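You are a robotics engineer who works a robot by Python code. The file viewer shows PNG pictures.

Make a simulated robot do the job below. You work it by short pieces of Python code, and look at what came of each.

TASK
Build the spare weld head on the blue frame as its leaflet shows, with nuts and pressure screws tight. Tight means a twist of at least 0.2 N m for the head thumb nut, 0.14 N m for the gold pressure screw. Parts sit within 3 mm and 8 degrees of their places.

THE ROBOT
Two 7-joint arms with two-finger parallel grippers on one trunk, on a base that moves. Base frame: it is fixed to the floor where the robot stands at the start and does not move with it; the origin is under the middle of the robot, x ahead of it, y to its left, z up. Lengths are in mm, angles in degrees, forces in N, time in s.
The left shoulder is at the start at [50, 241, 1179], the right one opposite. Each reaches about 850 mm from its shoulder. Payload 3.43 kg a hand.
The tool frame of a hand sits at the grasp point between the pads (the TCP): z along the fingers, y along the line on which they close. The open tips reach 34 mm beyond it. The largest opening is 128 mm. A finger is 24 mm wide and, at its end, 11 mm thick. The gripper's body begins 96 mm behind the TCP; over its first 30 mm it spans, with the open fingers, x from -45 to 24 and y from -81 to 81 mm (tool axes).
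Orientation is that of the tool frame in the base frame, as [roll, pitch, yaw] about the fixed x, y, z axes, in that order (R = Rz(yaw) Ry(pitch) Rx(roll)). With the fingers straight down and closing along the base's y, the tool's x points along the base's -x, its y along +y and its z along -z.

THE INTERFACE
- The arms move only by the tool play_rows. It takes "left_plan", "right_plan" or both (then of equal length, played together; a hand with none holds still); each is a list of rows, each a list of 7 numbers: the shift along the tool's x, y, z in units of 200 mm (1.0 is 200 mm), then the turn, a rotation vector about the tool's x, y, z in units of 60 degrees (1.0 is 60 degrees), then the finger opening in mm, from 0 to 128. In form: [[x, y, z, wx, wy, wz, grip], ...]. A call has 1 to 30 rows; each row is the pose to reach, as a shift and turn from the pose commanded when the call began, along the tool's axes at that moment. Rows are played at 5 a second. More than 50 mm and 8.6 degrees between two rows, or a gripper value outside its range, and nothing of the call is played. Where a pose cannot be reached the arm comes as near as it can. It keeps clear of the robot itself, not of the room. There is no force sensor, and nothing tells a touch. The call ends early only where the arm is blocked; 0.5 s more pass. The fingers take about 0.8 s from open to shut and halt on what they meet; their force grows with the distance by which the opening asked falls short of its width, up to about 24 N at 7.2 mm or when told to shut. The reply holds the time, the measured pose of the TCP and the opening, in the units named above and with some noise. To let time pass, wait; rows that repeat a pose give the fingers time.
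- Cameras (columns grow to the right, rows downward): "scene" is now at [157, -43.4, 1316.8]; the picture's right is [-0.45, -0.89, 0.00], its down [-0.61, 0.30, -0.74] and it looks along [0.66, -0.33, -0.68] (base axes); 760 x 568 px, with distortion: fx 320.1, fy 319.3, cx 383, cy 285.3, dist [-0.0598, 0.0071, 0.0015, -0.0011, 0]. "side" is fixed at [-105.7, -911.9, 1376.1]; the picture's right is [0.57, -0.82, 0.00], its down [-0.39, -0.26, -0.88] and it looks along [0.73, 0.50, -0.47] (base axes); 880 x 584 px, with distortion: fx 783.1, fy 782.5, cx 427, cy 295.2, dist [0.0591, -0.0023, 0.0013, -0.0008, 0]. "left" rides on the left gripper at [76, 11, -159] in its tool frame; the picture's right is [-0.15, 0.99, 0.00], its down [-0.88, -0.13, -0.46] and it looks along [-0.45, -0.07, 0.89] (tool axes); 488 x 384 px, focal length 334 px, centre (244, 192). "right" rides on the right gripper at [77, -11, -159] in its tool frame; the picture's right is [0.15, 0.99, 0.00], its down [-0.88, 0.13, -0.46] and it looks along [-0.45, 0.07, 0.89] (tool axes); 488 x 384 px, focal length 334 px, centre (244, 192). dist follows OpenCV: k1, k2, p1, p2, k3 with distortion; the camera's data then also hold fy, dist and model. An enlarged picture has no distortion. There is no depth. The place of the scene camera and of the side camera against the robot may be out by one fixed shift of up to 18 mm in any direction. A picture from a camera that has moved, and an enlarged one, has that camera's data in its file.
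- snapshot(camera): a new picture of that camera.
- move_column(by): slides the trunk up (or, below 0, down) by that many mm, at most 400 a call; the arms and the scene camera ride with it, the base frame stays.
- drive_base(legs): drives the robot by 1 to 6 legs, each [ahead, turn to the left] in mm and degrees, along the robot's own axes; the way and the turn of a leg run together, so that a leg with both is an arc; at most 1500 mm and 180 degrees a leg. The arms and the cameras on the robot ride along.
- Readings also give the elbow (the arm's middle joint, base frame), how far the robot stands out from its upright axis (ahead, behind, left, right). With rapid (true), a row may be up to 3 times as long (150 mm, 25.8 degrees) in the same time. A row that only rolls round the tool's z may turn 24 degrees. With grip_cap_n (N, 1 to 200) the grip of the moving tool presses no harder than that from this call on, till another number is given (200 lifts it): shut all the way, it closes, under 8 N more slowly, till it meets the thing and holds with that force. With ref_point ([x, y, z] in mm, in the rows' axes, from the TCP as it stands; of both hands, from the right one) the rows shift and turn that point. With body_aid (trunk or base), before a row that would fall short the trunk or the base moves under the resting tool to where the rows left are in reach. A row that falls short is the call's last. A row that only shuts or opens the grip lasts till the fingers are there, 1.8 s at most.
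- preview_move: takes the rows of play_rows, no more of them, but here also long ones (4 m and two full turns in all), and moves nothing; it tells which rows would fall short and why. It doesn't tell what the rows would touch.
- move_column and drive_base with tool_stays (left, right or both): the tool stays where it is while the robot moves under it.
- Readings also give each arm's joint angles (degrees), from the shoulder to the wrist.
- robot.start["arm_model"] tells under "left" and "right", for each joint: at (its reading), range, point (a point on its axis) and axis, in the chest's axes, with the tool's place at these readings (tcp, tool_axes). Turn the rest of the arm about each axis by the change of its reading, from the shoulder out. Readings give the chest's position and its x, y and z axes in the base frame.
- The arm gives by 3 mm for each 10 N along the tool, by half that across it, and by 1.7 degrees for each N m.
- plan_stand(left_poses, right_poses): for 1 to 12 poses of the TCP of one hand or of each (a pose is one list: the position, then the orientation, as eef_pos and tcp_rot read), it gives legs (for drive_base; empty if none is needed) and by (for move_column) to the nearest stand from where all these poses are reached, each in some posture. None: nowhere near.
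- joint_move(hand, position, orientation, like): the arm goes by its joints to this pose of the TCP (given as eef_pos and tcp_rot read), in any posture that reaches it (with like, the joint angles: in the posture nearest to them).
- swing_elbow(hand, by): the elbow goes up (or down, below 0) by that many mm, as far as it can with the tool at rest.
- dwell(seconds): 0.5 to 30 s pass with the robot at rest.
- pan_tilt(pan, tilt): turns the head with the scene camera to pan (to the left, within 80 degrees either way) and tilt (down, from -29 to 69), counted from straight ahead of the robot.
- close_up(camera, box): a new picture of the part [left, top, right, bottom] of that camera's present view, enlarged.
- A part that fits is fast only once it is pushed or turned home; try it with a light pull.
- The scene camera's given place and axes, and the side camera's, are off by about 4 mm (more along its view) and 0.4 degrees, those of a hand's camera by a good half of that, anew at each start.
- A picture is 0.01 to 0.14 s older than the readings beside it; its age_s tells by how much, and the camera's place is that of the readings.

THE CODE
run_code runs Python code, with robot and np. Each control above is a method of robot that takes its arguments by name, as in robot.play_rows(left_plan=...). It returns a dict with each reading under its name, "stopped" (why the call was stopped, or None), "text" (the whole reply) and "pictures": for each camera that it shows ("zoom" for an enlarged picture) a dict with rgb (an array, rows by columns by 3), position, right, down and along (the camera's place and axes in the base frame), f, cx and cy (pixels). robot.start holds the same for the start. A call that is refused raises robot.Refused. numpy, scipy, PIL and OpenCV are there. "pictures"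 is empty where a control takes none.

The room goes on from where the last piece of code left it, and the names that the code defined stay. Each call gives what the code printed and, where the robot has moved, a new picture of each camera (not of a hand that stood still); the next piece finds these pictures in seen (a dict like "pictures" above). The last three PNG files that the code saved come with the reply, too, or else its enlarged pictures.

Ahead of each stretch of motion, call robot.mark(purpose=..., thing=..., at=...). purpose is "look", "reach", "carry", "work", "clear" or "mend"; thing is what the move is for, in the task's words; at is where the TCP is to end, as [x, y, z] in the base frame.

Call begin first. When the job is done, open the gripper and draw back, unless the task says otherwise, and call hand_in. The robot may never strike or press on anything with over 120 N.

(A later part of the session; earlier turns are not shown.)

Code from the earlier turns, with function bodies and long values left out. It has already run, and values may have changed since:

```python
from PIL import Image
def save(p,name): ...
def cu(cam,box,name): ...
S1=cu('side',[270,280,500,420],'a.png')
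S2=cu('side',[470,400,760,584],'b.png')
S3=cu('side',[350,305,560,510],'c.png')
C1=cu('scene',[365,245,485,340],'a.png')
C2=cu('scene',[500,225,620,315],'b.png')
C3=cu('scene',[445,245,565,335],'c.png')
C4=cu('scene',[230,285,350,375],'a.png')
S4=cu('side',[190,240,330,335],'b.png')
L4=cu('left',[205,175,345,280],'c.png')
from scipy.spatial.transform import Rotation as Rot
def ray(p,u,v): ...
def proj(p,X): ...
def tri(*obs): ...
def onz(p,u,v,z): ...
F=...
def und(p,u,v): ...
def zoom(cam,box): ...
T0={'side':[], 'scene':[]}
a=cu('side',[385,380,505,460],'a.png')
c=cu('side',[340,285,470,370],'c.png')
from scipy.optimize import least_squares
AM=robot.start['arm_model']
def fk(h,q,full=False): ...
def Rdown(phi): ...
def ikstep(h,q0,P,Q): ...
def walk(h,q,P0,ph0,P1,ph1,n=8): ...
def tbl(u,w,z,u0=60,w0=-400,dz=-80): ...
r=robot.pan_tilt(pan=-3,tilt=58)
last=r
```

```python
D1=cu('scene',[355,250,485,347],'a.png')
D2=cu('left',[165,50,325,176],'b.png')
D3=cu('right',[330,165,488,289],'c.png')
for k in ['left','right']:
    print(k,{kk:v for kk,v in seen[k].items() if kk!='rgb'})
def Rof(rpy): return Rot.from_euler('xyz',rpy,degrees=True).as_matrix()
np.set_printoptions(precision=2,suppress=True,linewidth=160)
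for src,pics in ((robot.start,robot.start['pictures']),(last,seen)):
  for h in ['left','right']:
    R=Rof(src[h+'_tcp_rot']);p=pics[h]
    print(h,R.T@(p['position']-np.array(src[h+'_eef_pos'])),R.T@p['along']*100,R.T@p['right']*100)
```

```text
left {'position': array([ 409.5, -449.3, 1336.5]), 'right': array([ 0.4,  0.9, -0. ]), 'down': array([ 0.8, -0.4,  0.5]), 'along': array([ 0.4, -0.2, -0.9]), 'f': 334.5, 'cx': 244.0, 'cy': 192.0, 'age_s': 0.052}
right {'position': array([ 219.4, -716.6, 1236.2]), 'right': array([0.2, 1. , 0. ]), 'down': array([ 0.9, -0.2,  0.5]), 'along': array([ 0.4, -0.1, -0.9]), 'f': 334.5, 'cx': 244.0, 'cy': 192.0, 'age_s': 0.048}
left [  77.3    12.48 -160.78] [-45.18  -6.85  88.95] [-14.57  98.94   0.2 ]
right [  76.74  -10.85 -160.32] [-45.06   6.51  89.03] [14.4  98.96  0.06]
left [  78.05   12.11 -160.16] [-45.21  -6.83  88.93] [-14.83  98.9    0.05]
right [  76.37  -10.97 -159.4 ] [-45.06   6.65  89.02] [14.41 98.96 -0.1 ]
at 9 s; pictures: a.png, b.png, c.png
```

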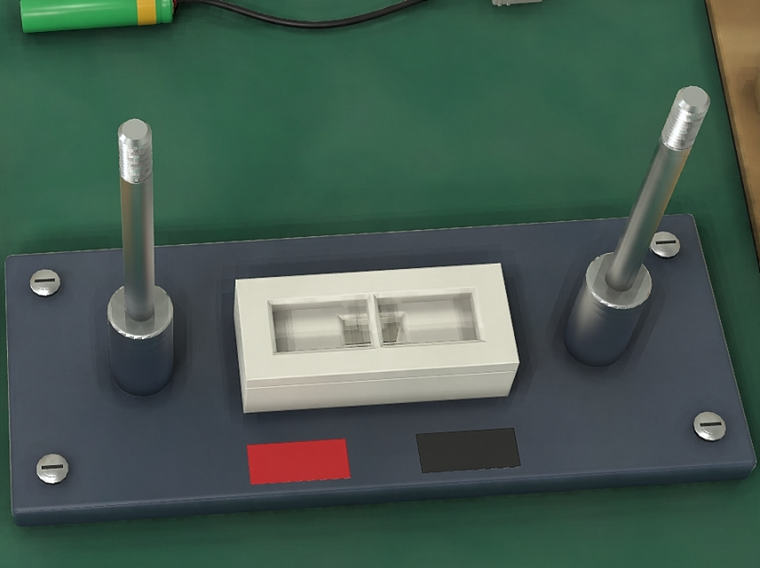

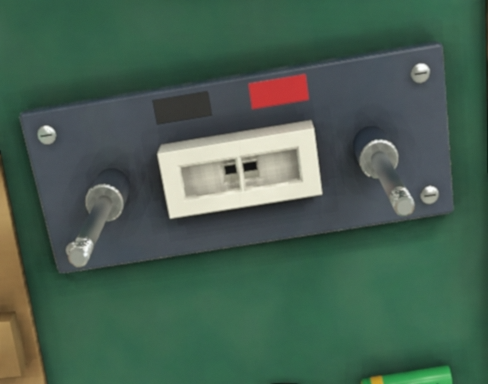

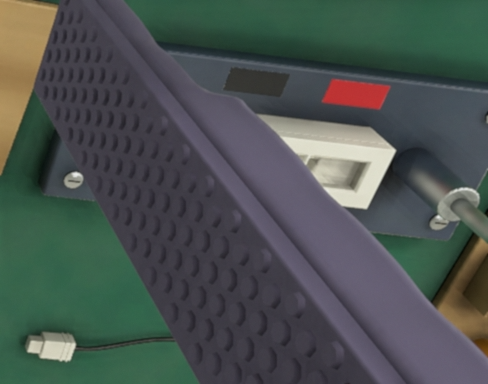

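```python
D4=cu('scene',[235,225,375,330],'a.png')
D5=cu('left',[300,20,460,146],'b.png')
D6=cu('scene',[455,215,595,320],'c.png')
D7=zoom('scene',[240,280,367,375]); D8=zoom('right',[200,140,400,297]); D9=zoom('left',[60,80,220,240]); D10=zoom('scene',[70,290,210,395])
```

```text
at 9 s; pictures: a.png, b.png, c.png
```

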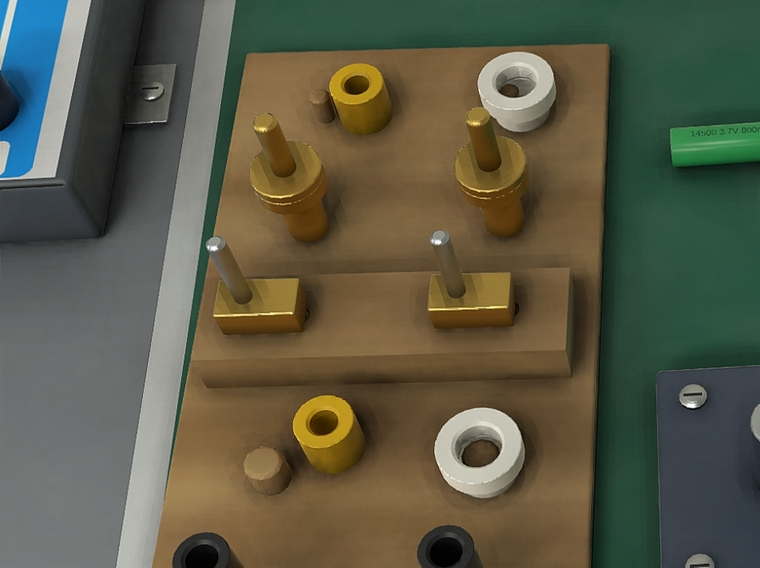

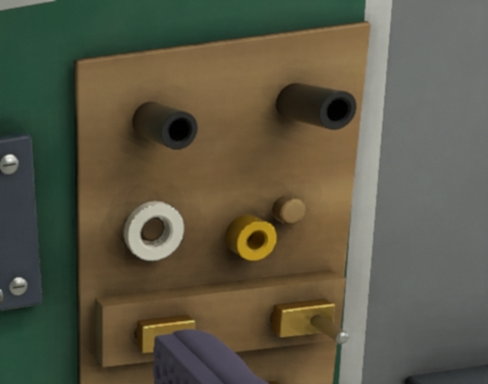

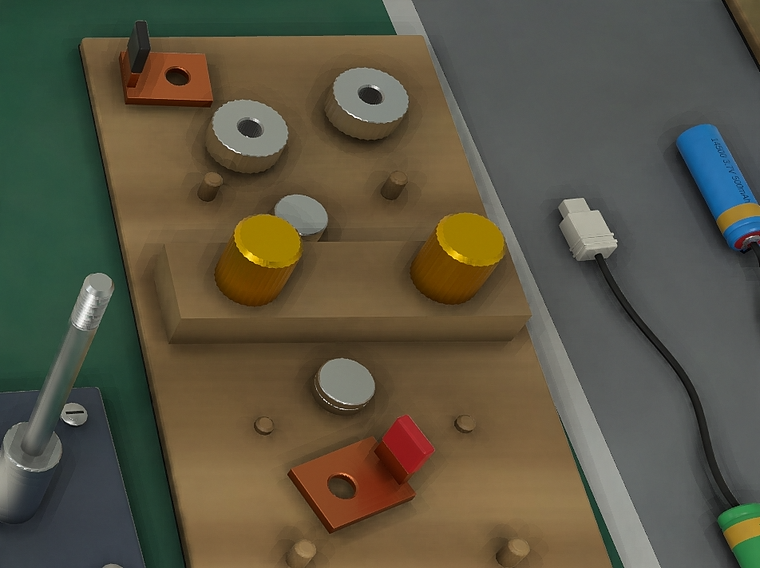

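```python
from scipy.ndimage import map_coordinates, gaussian_filter
from PIL import ImageDraw
def proj(p,X):
    d=np.array(X,float)-np.array(p['position'])
    z=d@np.array(p['along'])
    return np.stack([p['cx']+p['f']*(d@np.array(p['right']))/z,p['cy']+p['f']*(d@np.array(p['down']))/z],-1)
PO=0.0  # pixel-centre offset
def blur(p):
    if '_b' not in p: p['_b']=gaussian_filter(p['rgb'].astype(float),(0.9,0.9,0))
    return p['_b']
def edges(p,uv,n,s):
    im=blur(p);t=np.arange(-s-1,s+1.01,0.5)
    tg=np.stack([-n[:,1],n[:,0]],1)
    prof=0
    for k in (-1,0,1):
        g=uv[:,None,:]+n[:,None,:]*t[None,:,None]+k*tg[:,None,:]-PO
        prof=prof+np.stack([map_coordinates(im[...,c],[g[...,1],g[...,0]],order=1,mode='nearest') for c in range(3)],-1)/3
    G=np.linalg.norm(prof[:,2:]-prof[:,:-2],axis=-1);tt=t[1:-1]
    i=np.argmax(G*np.exp(-0.5*(tt/(s*0.8))**2),1);i=np.clip(i,1,len(tt)-2);a=np.arange(len(uv))
    for _ in range(2):
        i=np.clip(i+(G[a,i+1]>G[a,i])-(G[a,i-1]>G[a,i]).astype(int),1,len(tt)-2)
    y0,y1,y2=G[a,i-1],G[a,i],G[a,i+1];den=y0-2*y1+y2
    off=tt[i]+np.clip(np.where(den<-1e-6,0.5*(y0-y2)/np.minimum(den,-1e-6),0),-1,1)*0.5
    H,W=im.shape[:2]
    w=np.clip(y1/8,0,1)*((uv[:,0]>3)&(uv[:,0]<W-4)&(uv[:,1]>3)&(uv[:,1]<H-4))
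    return uv+n*off[:,None],w
def efit(items,x0,ss=(6,4,2.5,2),prior=None):
    # items: list of (pic, fn(x)->(uv,uv2)) ; uv2 = points a little further along the curve
    x=np.array(x0,float)
    for s in ss:
        M=[]
        for p,fn in items:
            uv,uv2=fn(x);t=uv2-uv;t/=np.linalg.norm(t,axis=1)[:,None];n=np.stack([t[:,1],-t[:,0]],1)
            m,w=edges(p,uv,n,s);M.append((fn,m,n,w))
        def f(y):
            r=[w*np.sum((fn(y)[0]-m)*n,1) for fn,m,n,w in M]
            if prior is not None: r.append(prior(y))
            return np.concatenate(r)
        o=least_squares(f,x,loss='cauchy',f_scale=max(0.5,s/4));x=o.x
    return x,float(np.median(np.abs(o.fun)))
def polypts(C,n=14,closed=True):
    C=np.array(C,float);s=np.linspace(0.12,0.88,n)[:,None]
    k=len(C) if closed else len(C)-1
    a=np.concatenate([C[i]+(C[(i+1)%len(C)]-C[i])*s for i in range(k)])
    b=np.concatenate([C[i]+(C[(i+1)%len(C)]-C[i])*(s+0.01) for i in range(k)])
    return a,b
def quad(p,C,ss=(4,3,2)):
    x,e=efit([(p,lambda x:polypts(x.reshape(-1,2)))],np.array(C,float).ravel(),ss)
    return x.reshape(-1,2),e
def circ(c,r,a0=0,a1=360,n=48):
    a=np.radians(np.linspace(a0,a1,n,endpoint=False))
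    f=lambda a:np.array(c)+r*np.stack([np.cos(a),np.sin(a),0*a],1)
    return f(a),f(a+0.01)
def pj(p,ab): return proj(p,ab[0]),proj(p,ab[1])
def show(p,curves=(),pts=(),name='a.png',crop=None,k=None):
    im=Image.fromarray(p['rgb']);x0=y0=0
    if crop is not None: x0,y0=crop[:2];im=im.crop(crop)
    k=k or max(1,round(900/im.width*2)/2)
    im=im.resize((int(im.width*k),int(im.height*k)),Image.BICUBIC);d=ImageDraw.Draw(im)
    T=lambda uv:(np.atleast_2d(uv)-PO-[x0,y0]+0.5)*k-0.5
    for c in curves:
        for u,v in T(proj(p,c) if np.shape(c)[-1]==3 else c): d.ellipse([u-0.8,v-0.8,u+0.8,v+0.8],fill=(0,255,255))
    for c in pts:
        for u,v in T(proj(p,c) if np.shape(c)[-1]==3 else c): d.line([u-5,v,u+5,v],fill=(255,0,255));d.line([u,v-5,u,v+5],fill=(255,0,255))
    if name: im.save(name)
    return im
OBS=[] # (pic, name, uv)
def tag(p,cam,grp): p['cam']=cam;p['grp']=grp;return p
for p in [S1,S2,S3,S4]+T0['side']: tag(p,'side','side')
for p in [C1,C2,C3,C4]+T0['scene']: tag(p,'scene','sc0')
for p in [D1,D4,D6,D7,D10]: tag(p,'scene','sc1')
for p in [D2,D5,D9]: tag(p,'left','l1')
for p in [D3,D8]: tag(p,'right','r1')
tag(L4,'left','l0')
def addquad(p,nm,C):
    q,e=quad(p,C)
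    for s,uv in zip(['FL','FR','BR','BL'],q): OBS.append((p,nm+s,uv))
    print(nm,p['grp'],np.abs(q-C).max().round(1),round(e,2));return q
Q={}
for p,d in [(D1,dict(nest=[(245,380),(519,363),(500,263),(236,280)],red=[(251,485),(351,477),(345,439),(247,446)],blk=[(422,473),(521,466),(514,428),(416,434)])),
 (D2,dict(nest=[(314,128),(158,155),(170,218),(322,194)],red=[(305,73),(248,83),(252,110),(309,100)],blk=[(209,91),(152,99),(157,125),(212,116)])),
 (D3,dict(red=[(390,86),(330,79),(321,103),(381,110)],blk=[(290,74),(232,67),(223,90),(281,97)])),
 (S3,dict(nest=[(307,293),(425,389),(486,354),(368,267)],red=[(265,355),(305,389),(328,377),(288,344)],blk=[(335,415),(378,451),(402,439),(359,403)])),
 (C3,dict(nest=[(281,324),(486,300),(445,241),(247,264)],red=[(295,411),(371,401),(357,376),(282,385)],blk=[(423,394),(498,385),(483,361),(409,370)]))]:
    Q[p['grp']]=[addquad(p,k,np.array(v,float)) for k,v in d.items()]
show(D1,pts=Q['sc1'],name='a.png');show(D2,pts=Q['l1'],name='b.png');show(S3,pts=Q['side'],name='c.png',crop=(230,230,530,480))
print(D1['f'],D1['cx'],D1['cy'],D2['f'],D2['cx'],D2['cy'])
```

```text
nest sc1 1.0 0.03
red sc1 1.4 0.03
blk sc1 1.2 0.06
nest l1 1.9 0.02
red l1 1.2 0.02
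blk l1 1.4 0.05
red r1 1.8 0.04
blk r1 1.2 0.1
nest side 3.3 0.02
red side 1.9 0.02
blk side 1.5 0.03
nest sc0 1.9 0.03
red sc0 1.1 0.05
blk sc0 1.4 0.05
1855.2 162.8 207.1 1019.5 241.0 432.8
at 9 s; pictures: a.png, b.png, c.png
```

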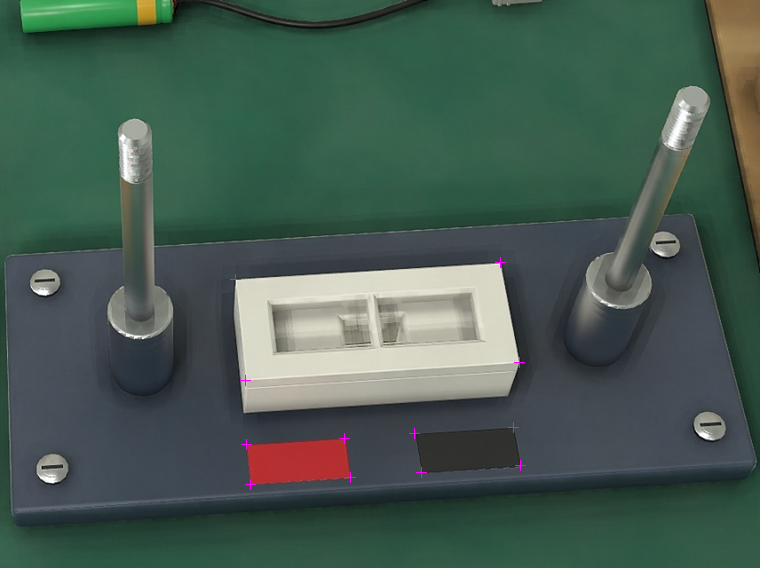

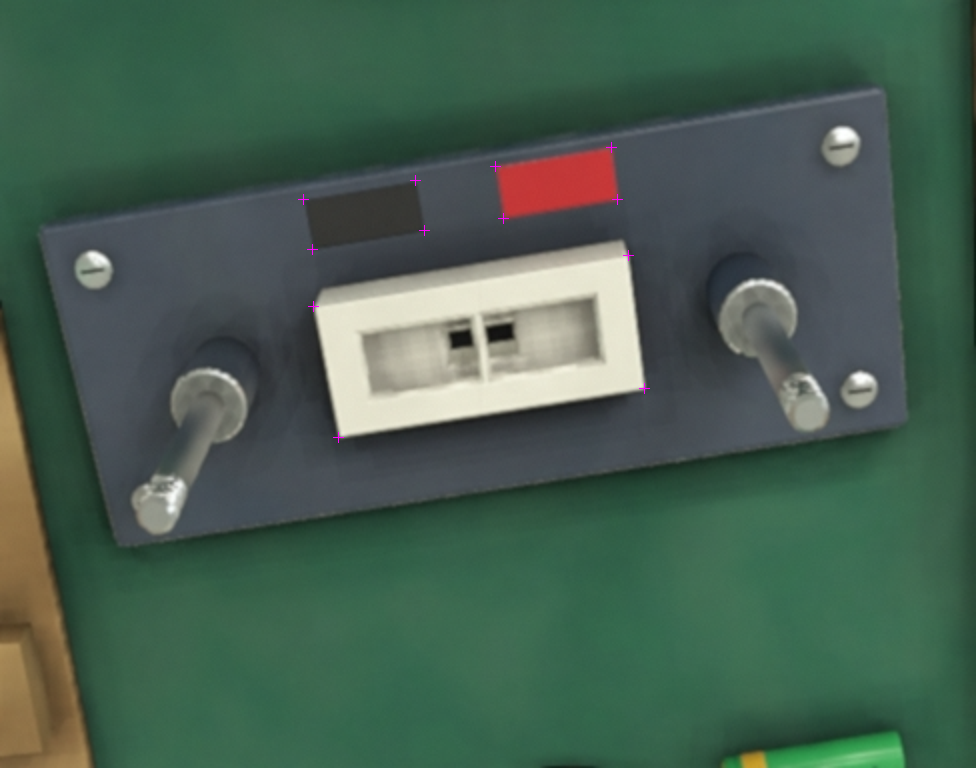

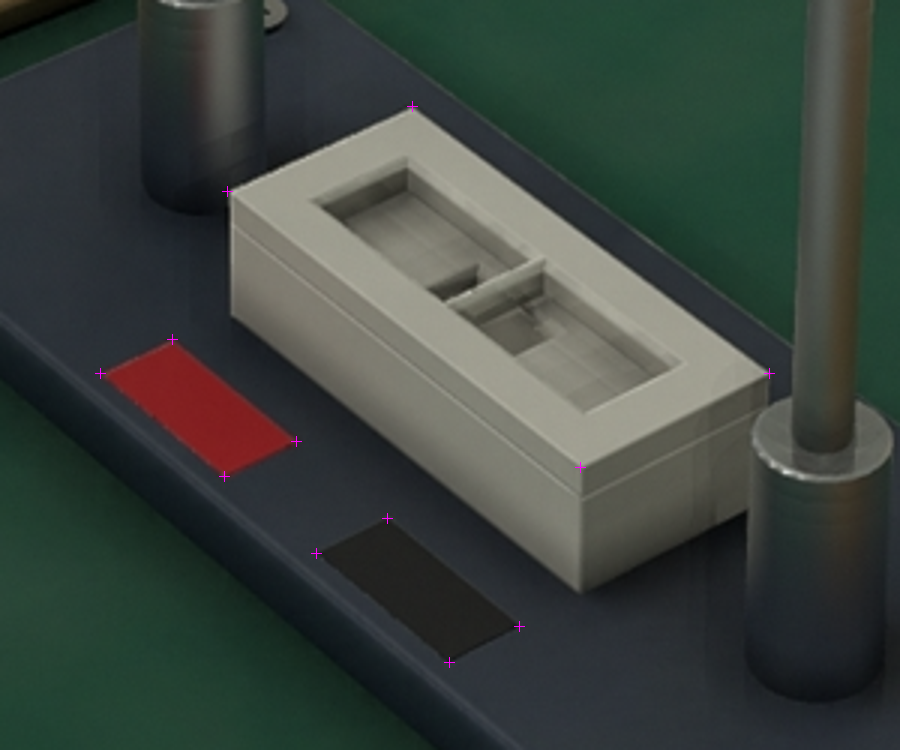

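```python
MAN=[]
for k,o in F.items():
    if k.startswith('nest'): continue
    for p,u,v in o: MAN.append((p,k,np.array([u,v],float)))
for p,d in [(D4,dict(elA=(216,244),elB=(439,237),plA=(265,122),plB=(477,115),slN=(323,419),slF=(356,83),buN=(479,446),buF=(516,83),spA=(201,553),spB=(446,547))),
 (D5,dict(spA=(339,109),spB=(181,129),buN=(154,231),slN=(255,240),elA=(342,337))),
 (D6,dict(nut1=(249,128),nut2=(371,94),screw1=(267,239),screw2=(470,236),lugK=(177,76),lugR=(342,486),cap1=(345,382),cap2=(301,215))),
 (S2,dict(screw2=(523,298),lugR=(240,387),cap1=(344,349),cap2=(494,266))),
 (D1,dict(postL=(134,128),postR=(692,95),scrFL=(51,467),scrFR=(709,424),scrBL=(44,281),scrBR=(665,243))),
 (D2,dict(postL=(404,205),postR=(78,254),scrFL=(421,72),scrFR=(46,134),scrBL=(430,194))),
 (D3,dict(scrBR=(73,180),scrBL=(438,222)))]:
    for k,uv in d.items(): MAN.append((p,k,np.array(uv,float)))
CAL={'side':np.zeros(6),'scene':np.zeros(6),'left':np.zeros(6),'right':np.zeros(6),'shift':np.zeros(3)}
GRP={}
def cal(p,C=None,G=None):
    C=C or CAL;G=GRP if G is None else G
    R=np.array([p['right'],p['down'],p['along']],float).T;U,_,Vt=np.linalg.svd(R);R=U@Vt
    c=C[p['cam']];g=G.get(p.get('grp'),np.zeros(6))
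    pos=np.array(p['position'])+R@c[:3]+g[:3]+(C['shift'] if p['cam'] in('side','scene') else 0)
    R2=Rot.from_rotvec(np.radians(g[3:])).as_matrix()@R@Rot.from_rotvec(np.radians(c[3:])).as_matrix()
    if 'rgb' in p: blur(p)
    q=dict(p);q.update(position=pos,right=R2[:,0],down=R2[:,1],along=R2[:,2]);return q
PT={}
def ba(obs,verbose=True):
    from scipy.sparse import lil_matrix
    cnt={}
    for p,k,uv,s in obs: cnt.setdefault(k,set()).add(p['grp'])
    obs=[o for o in obs if len(cnt[o[1]])>1];names=sorted({o[1] for o in obs});grps=sorted({o[0]['grp'] for o in obs}-{'side'})
    for k in names:
        if k not in PT: PT[k]=tri(*[(cal(p),*uv) for p,kk,uv,s in obs if kk==k])[0]
    cams=['side','scene','left','right'];pics={}
    for p,k,uv,s in obs: pics.setdefault(id(p),(p,[],[],[]));e=pics[id(p)];e[1].append(names.index(k));e[2].append(uv);e[3].append(s)
    pl=[({kk:v for kk,v in p.items() if kk not in('rgb','_b')},np.array(i),np.array(uv),np.array(s)) for p,i,uv,s in pics.values()]
    def un(x):
        C={c:x[6*i:6*i+6] for i,c in enumerate(cams)};C['shift']=x[24:27]
        G={g:x[27+6*i:33+6*i] for i,g in enumerate(grps)}
        return C,G,x[27+6*len(grps):].reshape(-1,3)
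    def f(x):
        C,G,X=un(x);r=[((proj(cal(p,C,G),X[i])-uv)/s[:,None]).ravel() for p,i,uv,s in pl]
        r=np.concatenate(r);r=r/np.sqrt(np.sqrt(1+(r/2)**2));pr=[r]
        for c in cams: pr.append(C[c]/(np.array([3,3,4,.3,.3,.3])*(1 if c in('side','scene') else 0.6)))
        pr.append(C['shift']/12)
        for g in grps: pr.append(G[g]/(np.array([1.5,1.5,.5,.05,.05,.15]) if g in('sc0','l0') else np.array([.3,.3,.3,.04,.04,.04])))
        return np.concatenate(pr)
    x0=np.concatenate([CAL[c] for c in cams]+[CAL['shift']]+[GRP.get(g,np.zeros(6)) for g in grps]+[PT[k] for k in names])
    o=least_squares(f,x0,method='lm');C,G,X=un(o.x);CAL.update(C);GRP.update(G);PT.update(dict(zip(names,X)))
    cov=np.linalg.inv(o.jac.T@o.jac);sd=np.sqrt(np.diag(cov));Cs,Gs,Xs=un(sd)
    if verbose:
        for c in C: print(c,C[c],'+-',Cs[c])
        for g in G: print(g,G[g])
        print('pt sd',Xs.mean(0))
        for p,i,uv,s in pl:
            e=np.linalg.norm(proj(cal(p),X[i])-uv,axis=1);print(p['grp'],len(e),e.mean().round(2),[(names[j],round(float(a),1)) for j,a in zip(i,e) if a>2.5],end=' | ')
        print()
ba([(p,k,uv,0.7) for p,k,uv in OBS]+[(p,k,uv,1.3) for p,k,uv in MAN])
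for k,v in PT.items(): print(k,v)
show(cal(D8),pts=[np.array(list(PT.values()))],name='a.png');show(cal(D10),pts=[np.array(list(PT.values()))],name='b.png');show(cal(D9),pts=[np.array(list(PT.values()))],name='c.png')
```

```text
side [-1.49  0.43 -1.94  0.08  0.03 -0.18] +- [2.26 2.36 2.92 0.15 0.13 0.13]
scene [-1.28 -0.53  3.19  0.16 -0.3   0.11] +- [2.43 2.12 2.53 0.15 0.14 0.11]
left [-0.05  0.16  1.71  0.15 -0.01 -0.14] +- [1.54 1.51 1.96 0.14 0.14 0.11]
right [ 0.22 -0.07 -1.46 -0.01  0.09  0.02] +- [1.51 1.5  2.01 0.16 0.15 0.14]
shift [7.84 8.45 3.92] +- [2.69 2.78 3.22]
l0 [-0.46  0.53 -0.06  0.    0.01  0.05]
l1 [ 0.02 -0.03 -0.   -0.    0.    0.  ]
r1 [-0.01  0.01  0.02  0.   -0.    0.  ]
sc0 [ 1.27 -0.45 -0.05  0.01  0.02 -0.02]
sc1 [-0.03  0.02  0.02  0.   -0.02  0.  ]
pt sd [2.05 1.77 2.48]
sc1 18 0.47 [] | l1 17 0.6 [('postR', 2.7)] | r1 10 0.3 [] | side 14 0.21 [] | sc0 15 0.35 [] | side 15 0.42 [] | sc0 14 0.86 [] | side 8 0.35 [] | sc0 4 0.4 [] | side 3 0.24 [] | sc0 3 0.11 [] | l0 3 0.4 [] | sc1 10 1.39 [('buF', 2.8), ('spA', 3.3)] | l1 5 1.31 [] | sc1 8 0.39 [] | 
blkBL [ 482.76 -503.49  813.53]
blkBR [ 474.2  -530.24  813.8 ]
blkFL [ 471.12 -499.94  813.71]
blkFR [ 462.88 -526.74  813.7 ]
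buF [ 706.99 -404.27  825.75]
buN [ 568.88 -352.71  825.97]
cap1 [ 488.71 -691.91  814.95]
cap2 [ 554.86 -717.86  815.85]
elA [ 641.44 -297.4   868.35]
elB [ 618.66 -361.31  868.36]
lugK [ 631.98 -714.3   811.98]
lugR [ 456.24 -670.03  811.67]
nestBL [ 537.13 -470.15  834.91]
nestBR [ 514.31 -542.9   834.81]
nestFL [ 506.37 -460.41  834.83]
nestFR [ 483.53 -533.22  834.76]
nut1 [ 593.25 -718.43  821.87]
nut2 [ 590.53 -769.55  822.  ]
plA [ 683.53 -321.05  867.67]
plB [ 661.13 -385.06  867.43]
postL [ 530.3  -438.72  936.39]
postR [ 490.64 -564.48  936.38]
redBL [ 496.99 -457.5   814.14]
redBR [ 488.68 -484.43  813.86]
redFL [ 485.37 -453.82  814.05]
redFR [ 476.98 -480.73  813.92]
redR [ 587.65 -100.16  826.89]
scrBL [ 567.77 -421.82  814.39]
scrBR [ 511.35 -599.86  815.31]
scrFL [ 509.81 -403.71  815.52]
scrFR [ 453.92 -581.57  815.42]
screw1 [ 533.38 -677.87  847.04]
screw2 [ 509.43 -741.64  847.28]
slF [ 726.78 -351.65  825.85]
slN [ 595.25 -309.59  826.25]
spA [ 544.96 -271.17  857.84]
spB [ 521.97 -335.33  858.11]
topL [683.18   8.26 827.45]
topR [ 646.55 -118.28  827.13]
trayFR [ 726.69 -444.5   806.5 ]
trayNL [ 528.42 -229.77  805.54]
trayNR [ 482.89 -357.37  805.67]
at 9 s; pictures: a.png, b.png, c.png
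```

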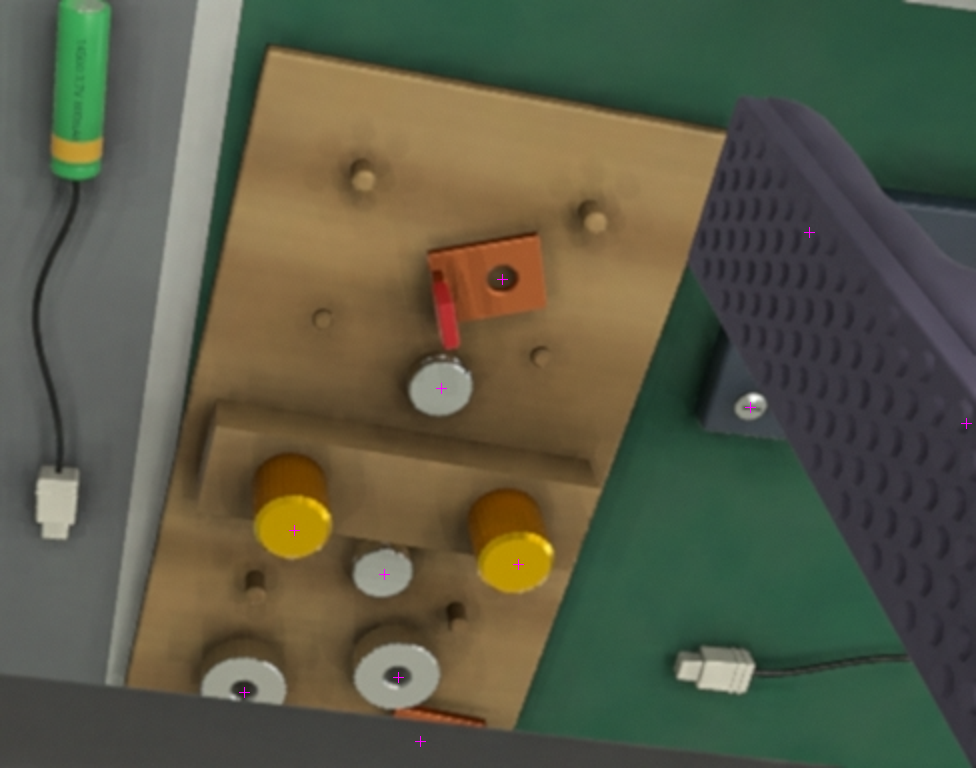

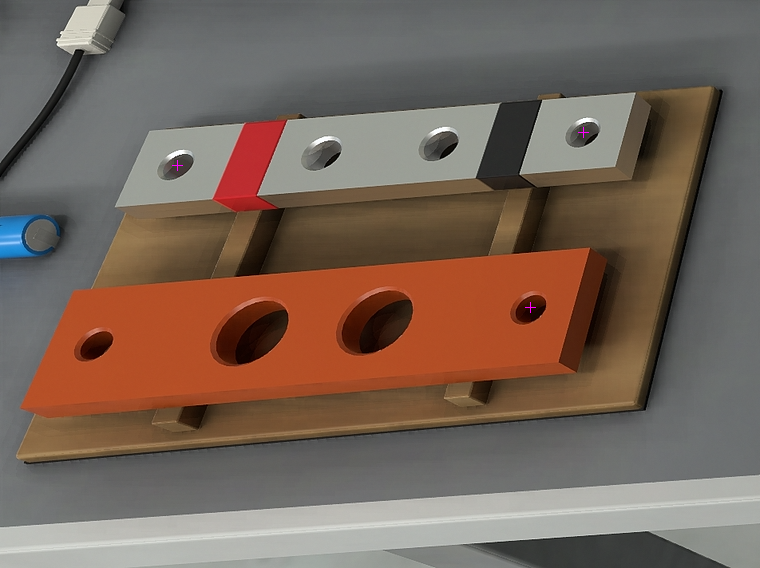

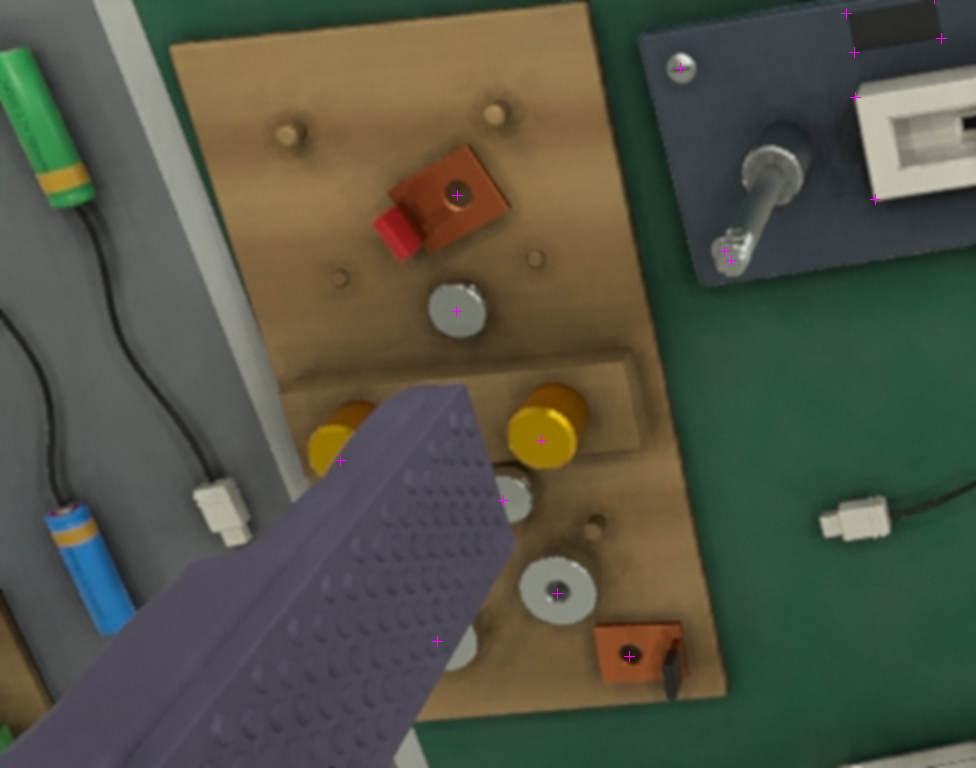

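```python
S5=tag(c,'side','side');S6=tag(a,'side','side')
def rect(x):  # cx,cy,z,yaw(w direction),len_u,len_w -> FL,FR,BR,BL
    w=np.array([np.cos(np.radians(x[3])),np.sin(np.radians(x[3])),0]);u=np.array([-w[1],w[0],0]);c=np.array(x[:3])
    return np.array([c+u*x[4]/2-w*x[5]/2,c-u*x[4]/2-w*x[5]/2,c-u*x[4]/2+w*x[5]/2,c+u*x[4]/2+w*x[5]/2])
def fitrect(pics,x0,ss=(6,4,2.5,2)):
    return efit([(p,lambda x,p=p:pj(p,polypts(rect(x)))) for p in pics],x0,ss)
cD4,cS5,cC1,cD1,cS6,cC3,cD2=[cal(p) for p in (D4,S5,C1,D1,S6,C3,D2)]
FR=tri((cD4,294,315),(cS5,216,283));FL=tri((cD4,214,318),(cS5,150,233));BR=tri((cD4,300,278),(cS5,271,264));bot=tri((cD4,304,331),(cS5,218,327))
print(FR,FL,BR,bot)
cA=(FL[0]+BR[0])/2
eA,e=fitrect([cD4,cS5,cC1],[*cA,-19.5,25,14]);print('elA',eA,e)
eB,e=fitrect([cD4,cC1,cS5],[*(cA+PT['elB']-PT['elA']),-19.5,eA[4],eA[5]]);print('elB',eB,e)
nc=np.mean([PT['nest'+s] for s in ['FL','FR','BR','BL']],0)
ne,e=fitrect([cD1,cS6,cC3,cD2],[*nc,-17.5,76,32]);print('nest',ne,e)
print('pocket',tri((cD1,267,302),(cS6,324,176)),tri((cD1,274,354),(cS6,238,216)),tri((cD1,485,341),(cS6,474,395)),tri((cD1,476,287),(cS6,563,354)))
po,e=fitrect([cD1,cS6,cC3],[*nc,-17.5,59,16],ss=(3,2));print('pocket',po,e)
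show(cD4,[polypts(rect(eA))[0],polypts(rect(eB))[0]],name='a.png',crop=(180,210,560,360))
show(cS6,[polypts(rect(po))[0],polypts(rect(ne))[0]],name='b.png',crop=(160,120,640,480))
show(cD1,[polypts(rect(po))[0],polypts(rect(ne))[0]],name='c.png',crop=(220,250,540,420))
```

```text
(array([ 629.51, -310.71,  837.3 ]), [0.1, 0.1]) (array([ 637.8 , -286.77,  837.35]), [0.2, 0.2]) (array([ 642.19, -315.47,  837.6 ]), [0.2, 0.2]) (array([ 629.22, -311.3 ,  827.37]), [0.1, 0.1])
elA [ 640.2  -300.82  837.41  -18.71   26.24   13.77] 0.43512782714189263
elB [ 617.26 -364.99  837.74  -18.78   25.76   14.24] 0.33012953368726033
nest [ 510.38 -501.73  834.67  -17.42   76.22   32.26] 0.17623722801094613
pocket (array([ 527.46, -475.98,  834.31]), [0.4, 0.4]) (array([ 510.95, -470.99,  834.51]), [0.1, 0.1]) (array([ 493.21, -527.52,  834.83]), [0.2, 0.2]) (array([ 509.9 , -533.08,  834.52]), [0.2, 0.2])
pocket [ 510.37 -501.68  833.8   -17.38   57.48   15.22] 0.18612117295978584
at 9 s; pictures: a.png, b.png, c.png
```

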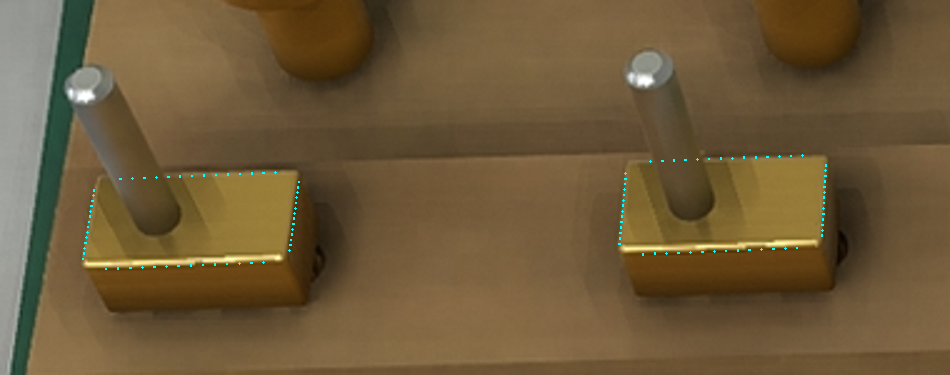

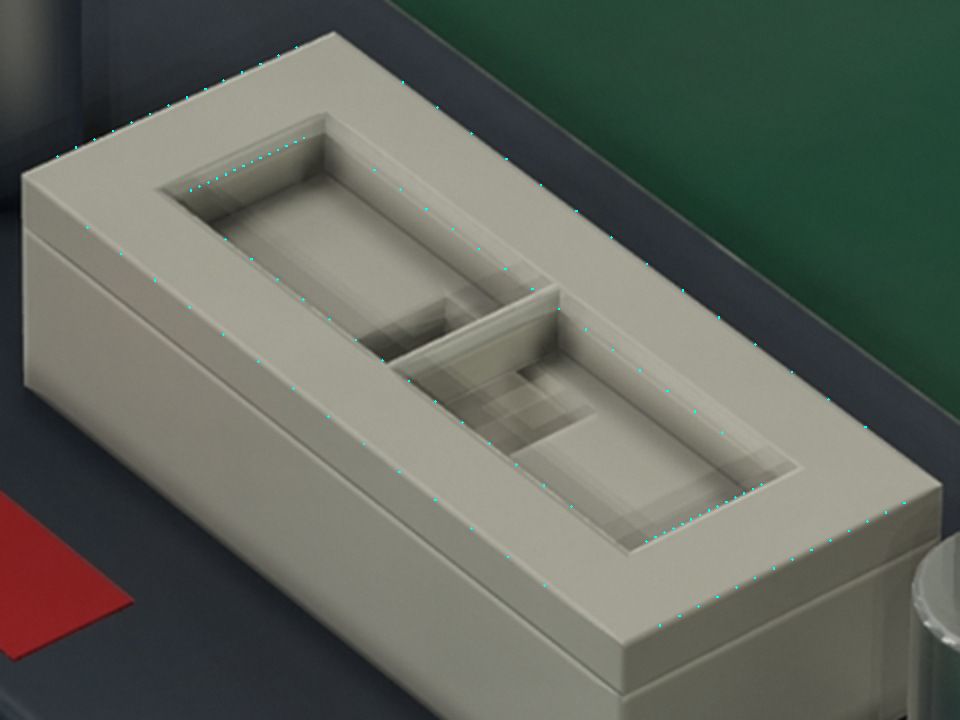

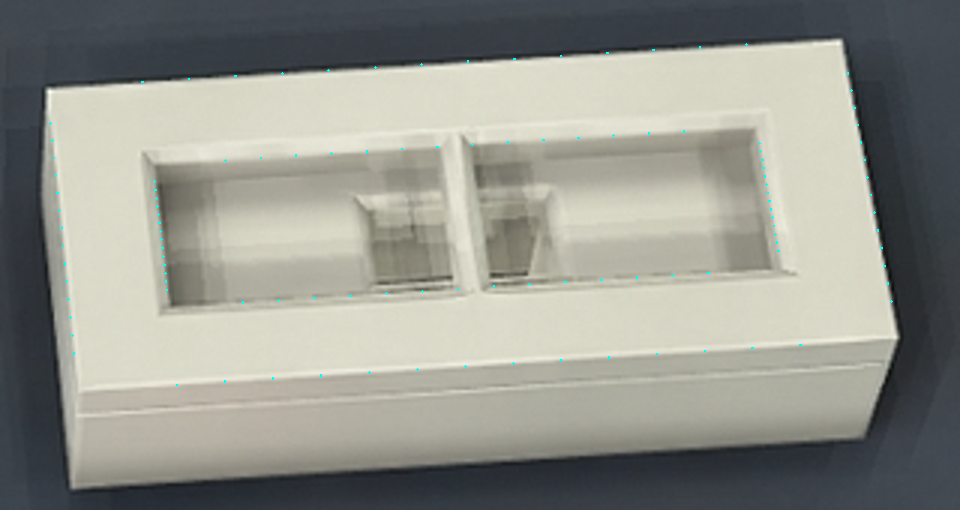

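```python
TIP=34.0
CMD={h:dict(P=np.array(last[h+'_eef_pos']),R=Rof(last[h+'_tcp_rot']),phi=last[h+'_tcp_rot'][2],g=128.0) for h in ('left','right')}
def rowof(h,P,R,g):
    c=CMD[h];return [*(c['R'].T@(P-c['P'])/200),*(np.degrees(Rot.from_matrix(c['R'].T@R).as_rotvec())/60),float(np.clip(g,0,128))]
def tilt_of(R,phi): return Rot.from_matrix(R@Rdown(phi).T).as_rotvec()
def plan(h,wps,v=45,v0=12,v1=8,rad=30,wmax=8.3):
    # wps: dicts with tip (xyz of the finger ends), optional phi, g, tilt (world rotvec, deg), v (mm a row), r (corner radius)
    c=CMD[h];S=[np.r_[c['P']+c['R'][:,2]*TIP,c['phi'],np.degrees(tilt_of(c['R'],c['phi'])),c['g']]];V=[];RR=[0]
    for w in wps:
        s=S[-1].copy()
        if 'tip' in w: s[:3]=w['tip']
        if 'd' in w: s[:3]+=w['d']
        if 'phi' in w: s[3]=w['phi']
        if 'tilt' in w: s[4:7]=w['tilt']
        if 'g' in w: s[7]=w['g']
        S.append(s);V.append(w.get('v',v));RR.append(w.get('r',rad))
    S=np.array(S);L=np.maximum(np.linalg.norm(np.diff(S[:,:3],axis=0),axis=1),1e-6);n=len(L)
    cut=[(0,0)]+[(min(RR[i]/L[i-1],0.5),min(RR[i]/L[i],0.5)) for i in range(1,n)]+[(0,0)]
    D=[];DV=[];t=np.linspace(0,1,200)[:,None]
    for i in range(n):
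        a=S[i]+(S[i+1]-S[i])*cut[i][1];b=S[i+1]-(S[i+1]-S[i])*cut[i+1][0]
        D.append(a+(b-a)*t);DV.append(np.full(200,V[i]))
        if i<n-1:
            e=S[i+1]+(S[i+2]-S[i+1])*cut[i+1][1]
            D.append((1-t)**2*b+2*t*(1-t)*S[i+1]+t**2*e);DV.append(V[i]+(V[i+1]-V[i])*t[:,0])
    D=np.concatenate(D);DV=np.concatenate(DV);dD=np.diff(D,axis=0)
    ds=np.linalg.norm(dD[:,:3],axis=1);s=np.cumsum(ds)
    vv=np.minimum(DV[1:],np.minimum(np.sqrt(v0**2+2*18*s),np.sqrt(v1**2+2*14*(s[-1]-s))))
    da=np.sqrt(dD[:,3]**2+np.sum(dD[:,4:7]**2,1))
    ef=np.r_[0,np.cumsum(np.maximum(ds/vv,da/wmax)+1e-9)]
    N=max(1,int(np.ceil(ef[-1]-1e-3)));X=np.stack([np.interp(np.linspace(0,ef[-1],N+1)[1:],ef,D[:,k]) for k in range(8)],1)
    out=[]
    for x in X:
        R=Rot.from_rotvec(np.radians(x[4:7])).as_matrix()@Rdown(x[3]);out.append((x[:3]-R[:,2]*TIP,R,x[3],x[7]))
    return out
LOG=[]
def play(quiet=False,chunk=30,kw=None,**pl):
    global last
    N=max(len(v) for v in pl.values());pl={h:v+[v[-1]]*(N-len(v)) for h,v in pl.items()}
    k=int(np.ceil(N/chunk));m=int(np.ceil(N/k))
    for i in range(0,N,m):
        args={h+'_plan':[rowof(h,P,R,g) for P,R,ph,g in v[i:i+m]] for h,v in pl.items()}
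        last=robot.play_rows(**args,**(kw or {}))
        for h,v in pl.items():
            P,R,ph,g=v[i:i+m][-1];CMD[h].update(P=P,R=R,phi=ph,g=g)
        if last['stopped']:
            print('STOPPED',last['stopped']);print(last['text']);break
    for h in pl:
        LOG.append((h,dict(CMD[h]),{k:v for k,v in last.items() if k not in('pictures','text')},{k:v for k,v in last['pictures'].get(h,{}).items() if k!='rgb'}))
        if not quiet: rep(h)
    return last
def rep(h):
    c=CMD[h];P=np.array(last[h+'_eef_pos']);R=Rof(last[h+'_tcp_rot'])
    print(h,'t',last['time'],'tip',P+R[:,2]*TIP,'err',P-c['P'],np.degrees(Rot.from_matrix(R@c['R'].T).as_rotvec()),'w',last[h+'_gripper_width'],'q',last[h+'_joint angles'],'chest z',last['chest position'][2])
def prev(h,pl):
    idx=np.unique(np.linspace(0,len(pl)-1,min(len(pl),30)).round().astype(int))
    r=robot.preview_move(**{h+'_plan':[rowof(h,pl[i][0],pl[i][1],pl[i][3]) for i in idx]});print(len(pl),'rows;',r['text']);return r
pl=plan('left',[dict(tip=[eB[0],eB[1],975],phi=180+eB[3],g=46,tilt=[0,0,0],r=60),dict(tip=[eB[0],eB[1],852])])
for P,R,ph,g in pl: print(P,round(ph,1),round(g))
r=prev('left',pl);print({k:v for k,v in r.items() if k!='text'})
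```

```text
[ 491.38 -474.82 1161.89] 161.8 121
[ 512.69 -456.23 1136.01] 161.7 108
[ 537.28 -434.77 1106.14] 161.6 94
[ 561.88 -413.31 1076.26] 161.5 79
[ 586.45 -391.87 1046.33] 161.4 64
[ 606.4  -374.46 1011.12] 161.3 52
[ 616.27 -365.85  969.07] 161.2 47
[ 617.26 -364.99  928.27] 161.2 46
[ 617.26 -364.99  900.36] 161.2 46
[ 617.26 -364.99  886.  ] 161.2 46
10 rows; every row is in reach
{'stopped': None, 'every row is in reach': '', 'pictures': {}}
at 9 s; pictures: scene, side
```

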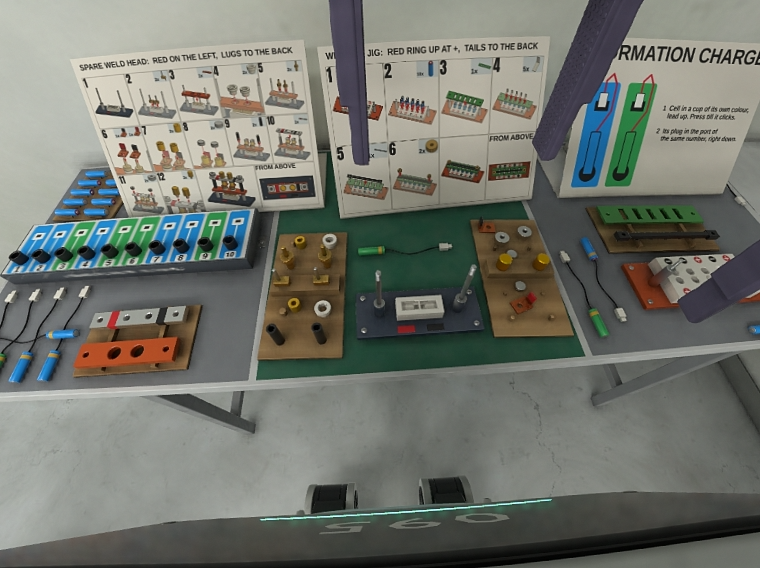

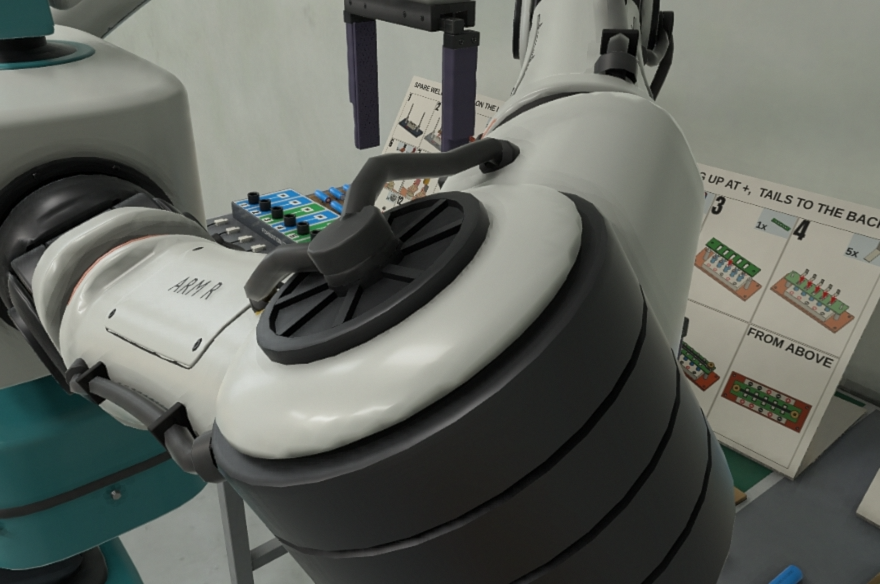

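```python
FG={}
FG['l128a']=tag(zoom('left',[60,140,182,236]),'left','l1');FG['l128b']=tag(zoom('left',[330,110,452,206]),'left','l1')
FG['r128a']=tag(zoom('right',[60,110,182,206]),'right','r1');FG['r128b']=tag(zoom('right',[330,140,452,236]),'right','r1')
FG['l128']=tag(dict(seen['left']),'left','l1');FG['r128']=tag(dict(seen['right']),'right','r1');RD1=dict(last)
robot.mark(purpose='reach',thing='electrode',at=[617,-365,867])
play(left=pl)
print(last['text'])
E1=tag(zoom('left',[164,170,324,296]),'left','l2');E2=tag(zoom('scene',[260,225,387,320]),'scene','sc2');E0=tag(zoom('left',[0,0,488,384]),'left','l2')
show(cal(E1),[polypts(rect(eB))[0]],[PT['elB']],name='a.png');show(cal(E2),[polypts(rect(eB))[0]],[PT['elB']],name='b.png')
```

```text
left t 11.3 tip [ 616.16 -366.22  849.4 ] err [-1.16 -1.21 -2.6 ] [-0.03 -0.09 -0.02] w 45.9 q [92.3, 26.9, -103.2, 95.8, -89.2, 77.7, -111.9] chest z 1177.2
time: 11.3
left_eef_pos: [616.1, -366.2, 883.4]
left_tcp_rot: [-180.0, 0.1, 161.2]
left_gripper_width: 45.9
left_joint angles: [92.3, 26.9, -103.2, 95.8, -89.2, 77.7, -111.9]
left_elbow: [581.1, -74.0, 1184.7]
right_eef_pos: [295.3, -729.9, 1076.7]
right_tcp_rot: [180.0, 0.0, 161.9]
right_gripper_width: 128.0
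right_joint angles: [17.7, 108.1, 5.9, 133.0, 119.3, -95.0, 42.3]
right_elbow: [16.0, -836.6, 1275.1]
left joints allow a turn about the tool's z of: [60.0, -280.0]
trunk travel left (down, up): [-350.0, 51.0]
robot x, y, heading: [150.0, -316.8, -18.5]
stands out: [506.0, 280.0, 428.0, 607.0]
chest position: [148.0, -315.0, 1177.2]
chest axes: [[0.9494, -0.3141, 0.0], [0.3141, 0.9494, 0.0], [0.0, 0.0, 1.0]]
head pan, tilt: [-3.1, 58.1]
at 11 s; pictures: scene, left, side, a.png, b.png
```

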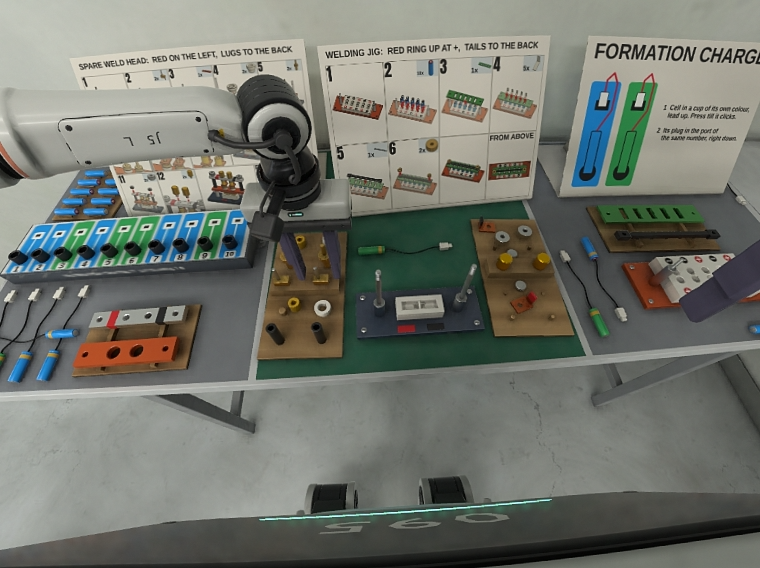

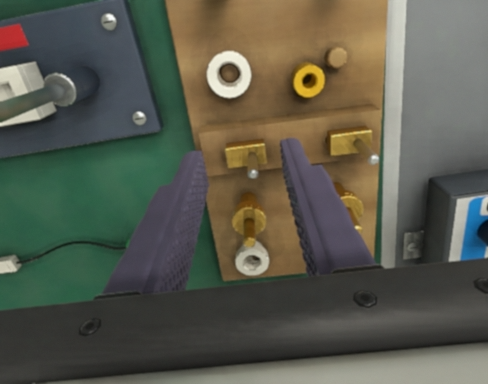

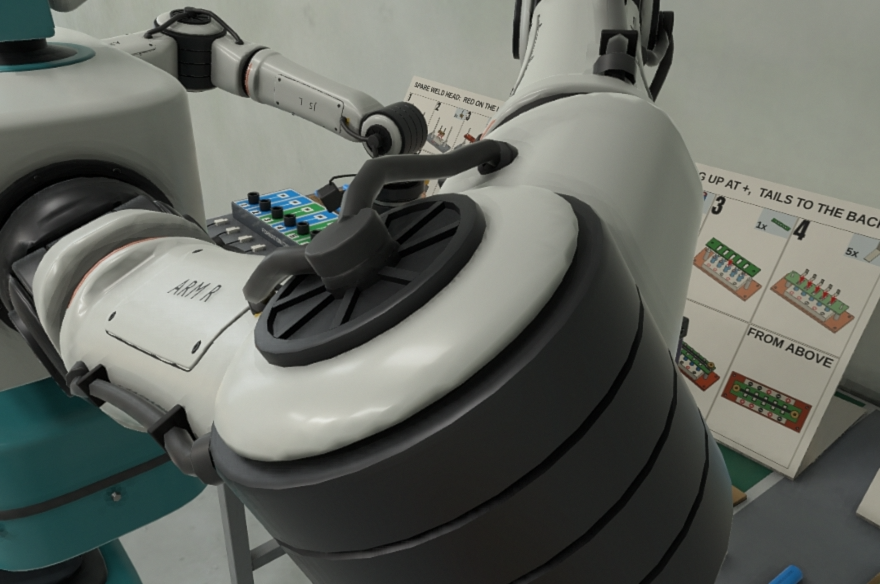

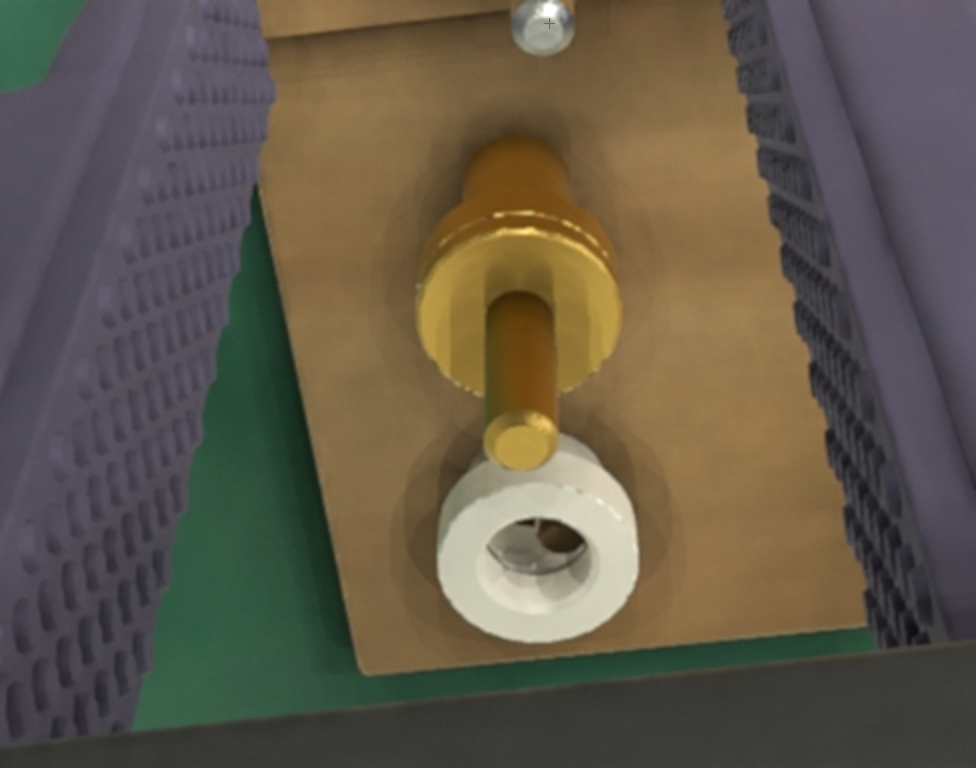

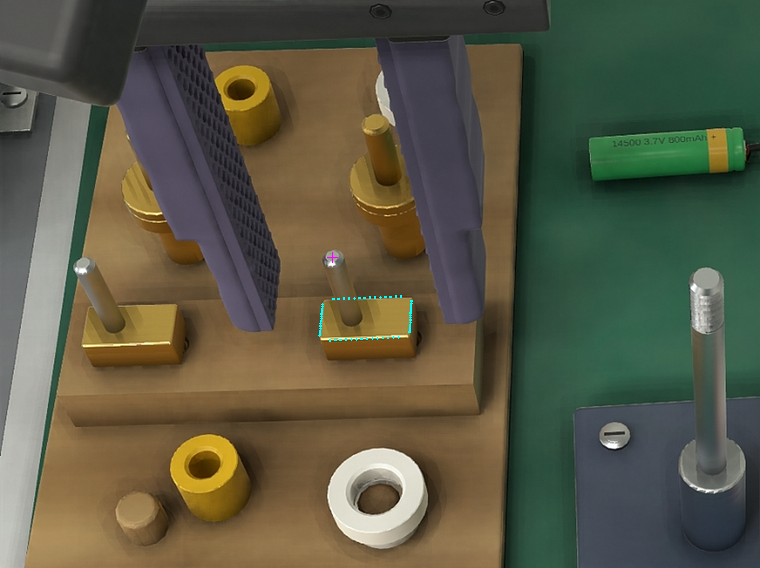

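```python
E3=tag(zoom('left',[185,105,315,207]),'left','l2');E4=tag(zoom('left',[195,30,355,156]),'left','l2');E5=tag(zoom('left',[0,0,180,142]),'left','l2');E6=tag(zoom('left',[290,100,420,202]),'left','l2')
tag(E1,'left','l2');E7=tag(zoom('scene',[355,250,485,347]),'scene','sc2')
def fitrings(pics,c,rs,fixz=False,fixr=False,ss=(5,3,2),arc=(0,360)):
    def fn(x,p):
        ab=[circ(x[:3],r,*arc) for r in x[3:]]
        return proj(p,np.concatenate([a for a,b in ab])),proj(p,np.concatenate([b for a,b in ab]))
    x0=np.r_[c,rs]
    pr=lambda y:np.r_[(y[2]-x0[2])*(100 if fixz else 0.05),(y[3:]-x0[3:])*(100 if fixr else 0.05)]
    x,e=efit([(p,lambda x,p=p:fn(x,p)) for p in pics],x0,ss,prior=pr);return x,e
def sheet(items,name,sz=290,cols=3):
    rows=(len(items)+cols-1)//cols;im=Image.new('RGB',(sz*cols,sz*rows))
    for i,(p,c,half,curves) in enumerate(items):
        uv=proj(p,c);h=half*p['f']/np.linalg.norm(np.array(c)-p['position'])
        box=tuple(int(v) for v in (uv[0]-h,uv[1]-h,uv[0]+h,uv[1]+h))
        t=show(p,curves,name=None,crop=box,k=sz/(box[2]-box[0]));im.paste(t,(sz*(i%cols),sz*(i//cols)))
    im.save(name)
RG={};items=[]
for nm,pics,rs in [('buN',[S1,C1,D4,E2,E4],[13,8]),('slN',[S1,C1,D4,E2,E4],[9,4.7]),('buF',[S5,D4,E1],[13,8]),('spB',[S1,C1,D7,D5],[7,5])]:
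    cp=[cal(p) for p in pics];x,e=fitrings(cp,PT[nm],rs);RG[nm]=x;print(nm,x,e)
    items+=[(p,x[:3],x[3]*1.5,[circ(x[:3],r)[0] for r in x[3:]]) for p in (cp[0],cp[2],cp[-1])]
sheet(items,'a.png',sz=280)
show(cal(E3),[polypts(rect(eB))[0]],[PT['elB']],name='b.png');show(cal(E5),pts=[np.array(list(PT.values()))],name='c.png')
```

```text
buN [ 569.04 -352.41  825.52   13.51    7.29] 0.5791931590904459
slN [ 595.03 -309.39  825.53    9.48    4.53] 0.6029768935725559
buF [ 706.05 -404.9   826.08   13.48    7.21] 0.8492564582833872
spB [ 521.65 -335.26  857.26    8.01    4.57] 0.532958813480153
at 11 s; pictures: a.png, b.png, c.png
```

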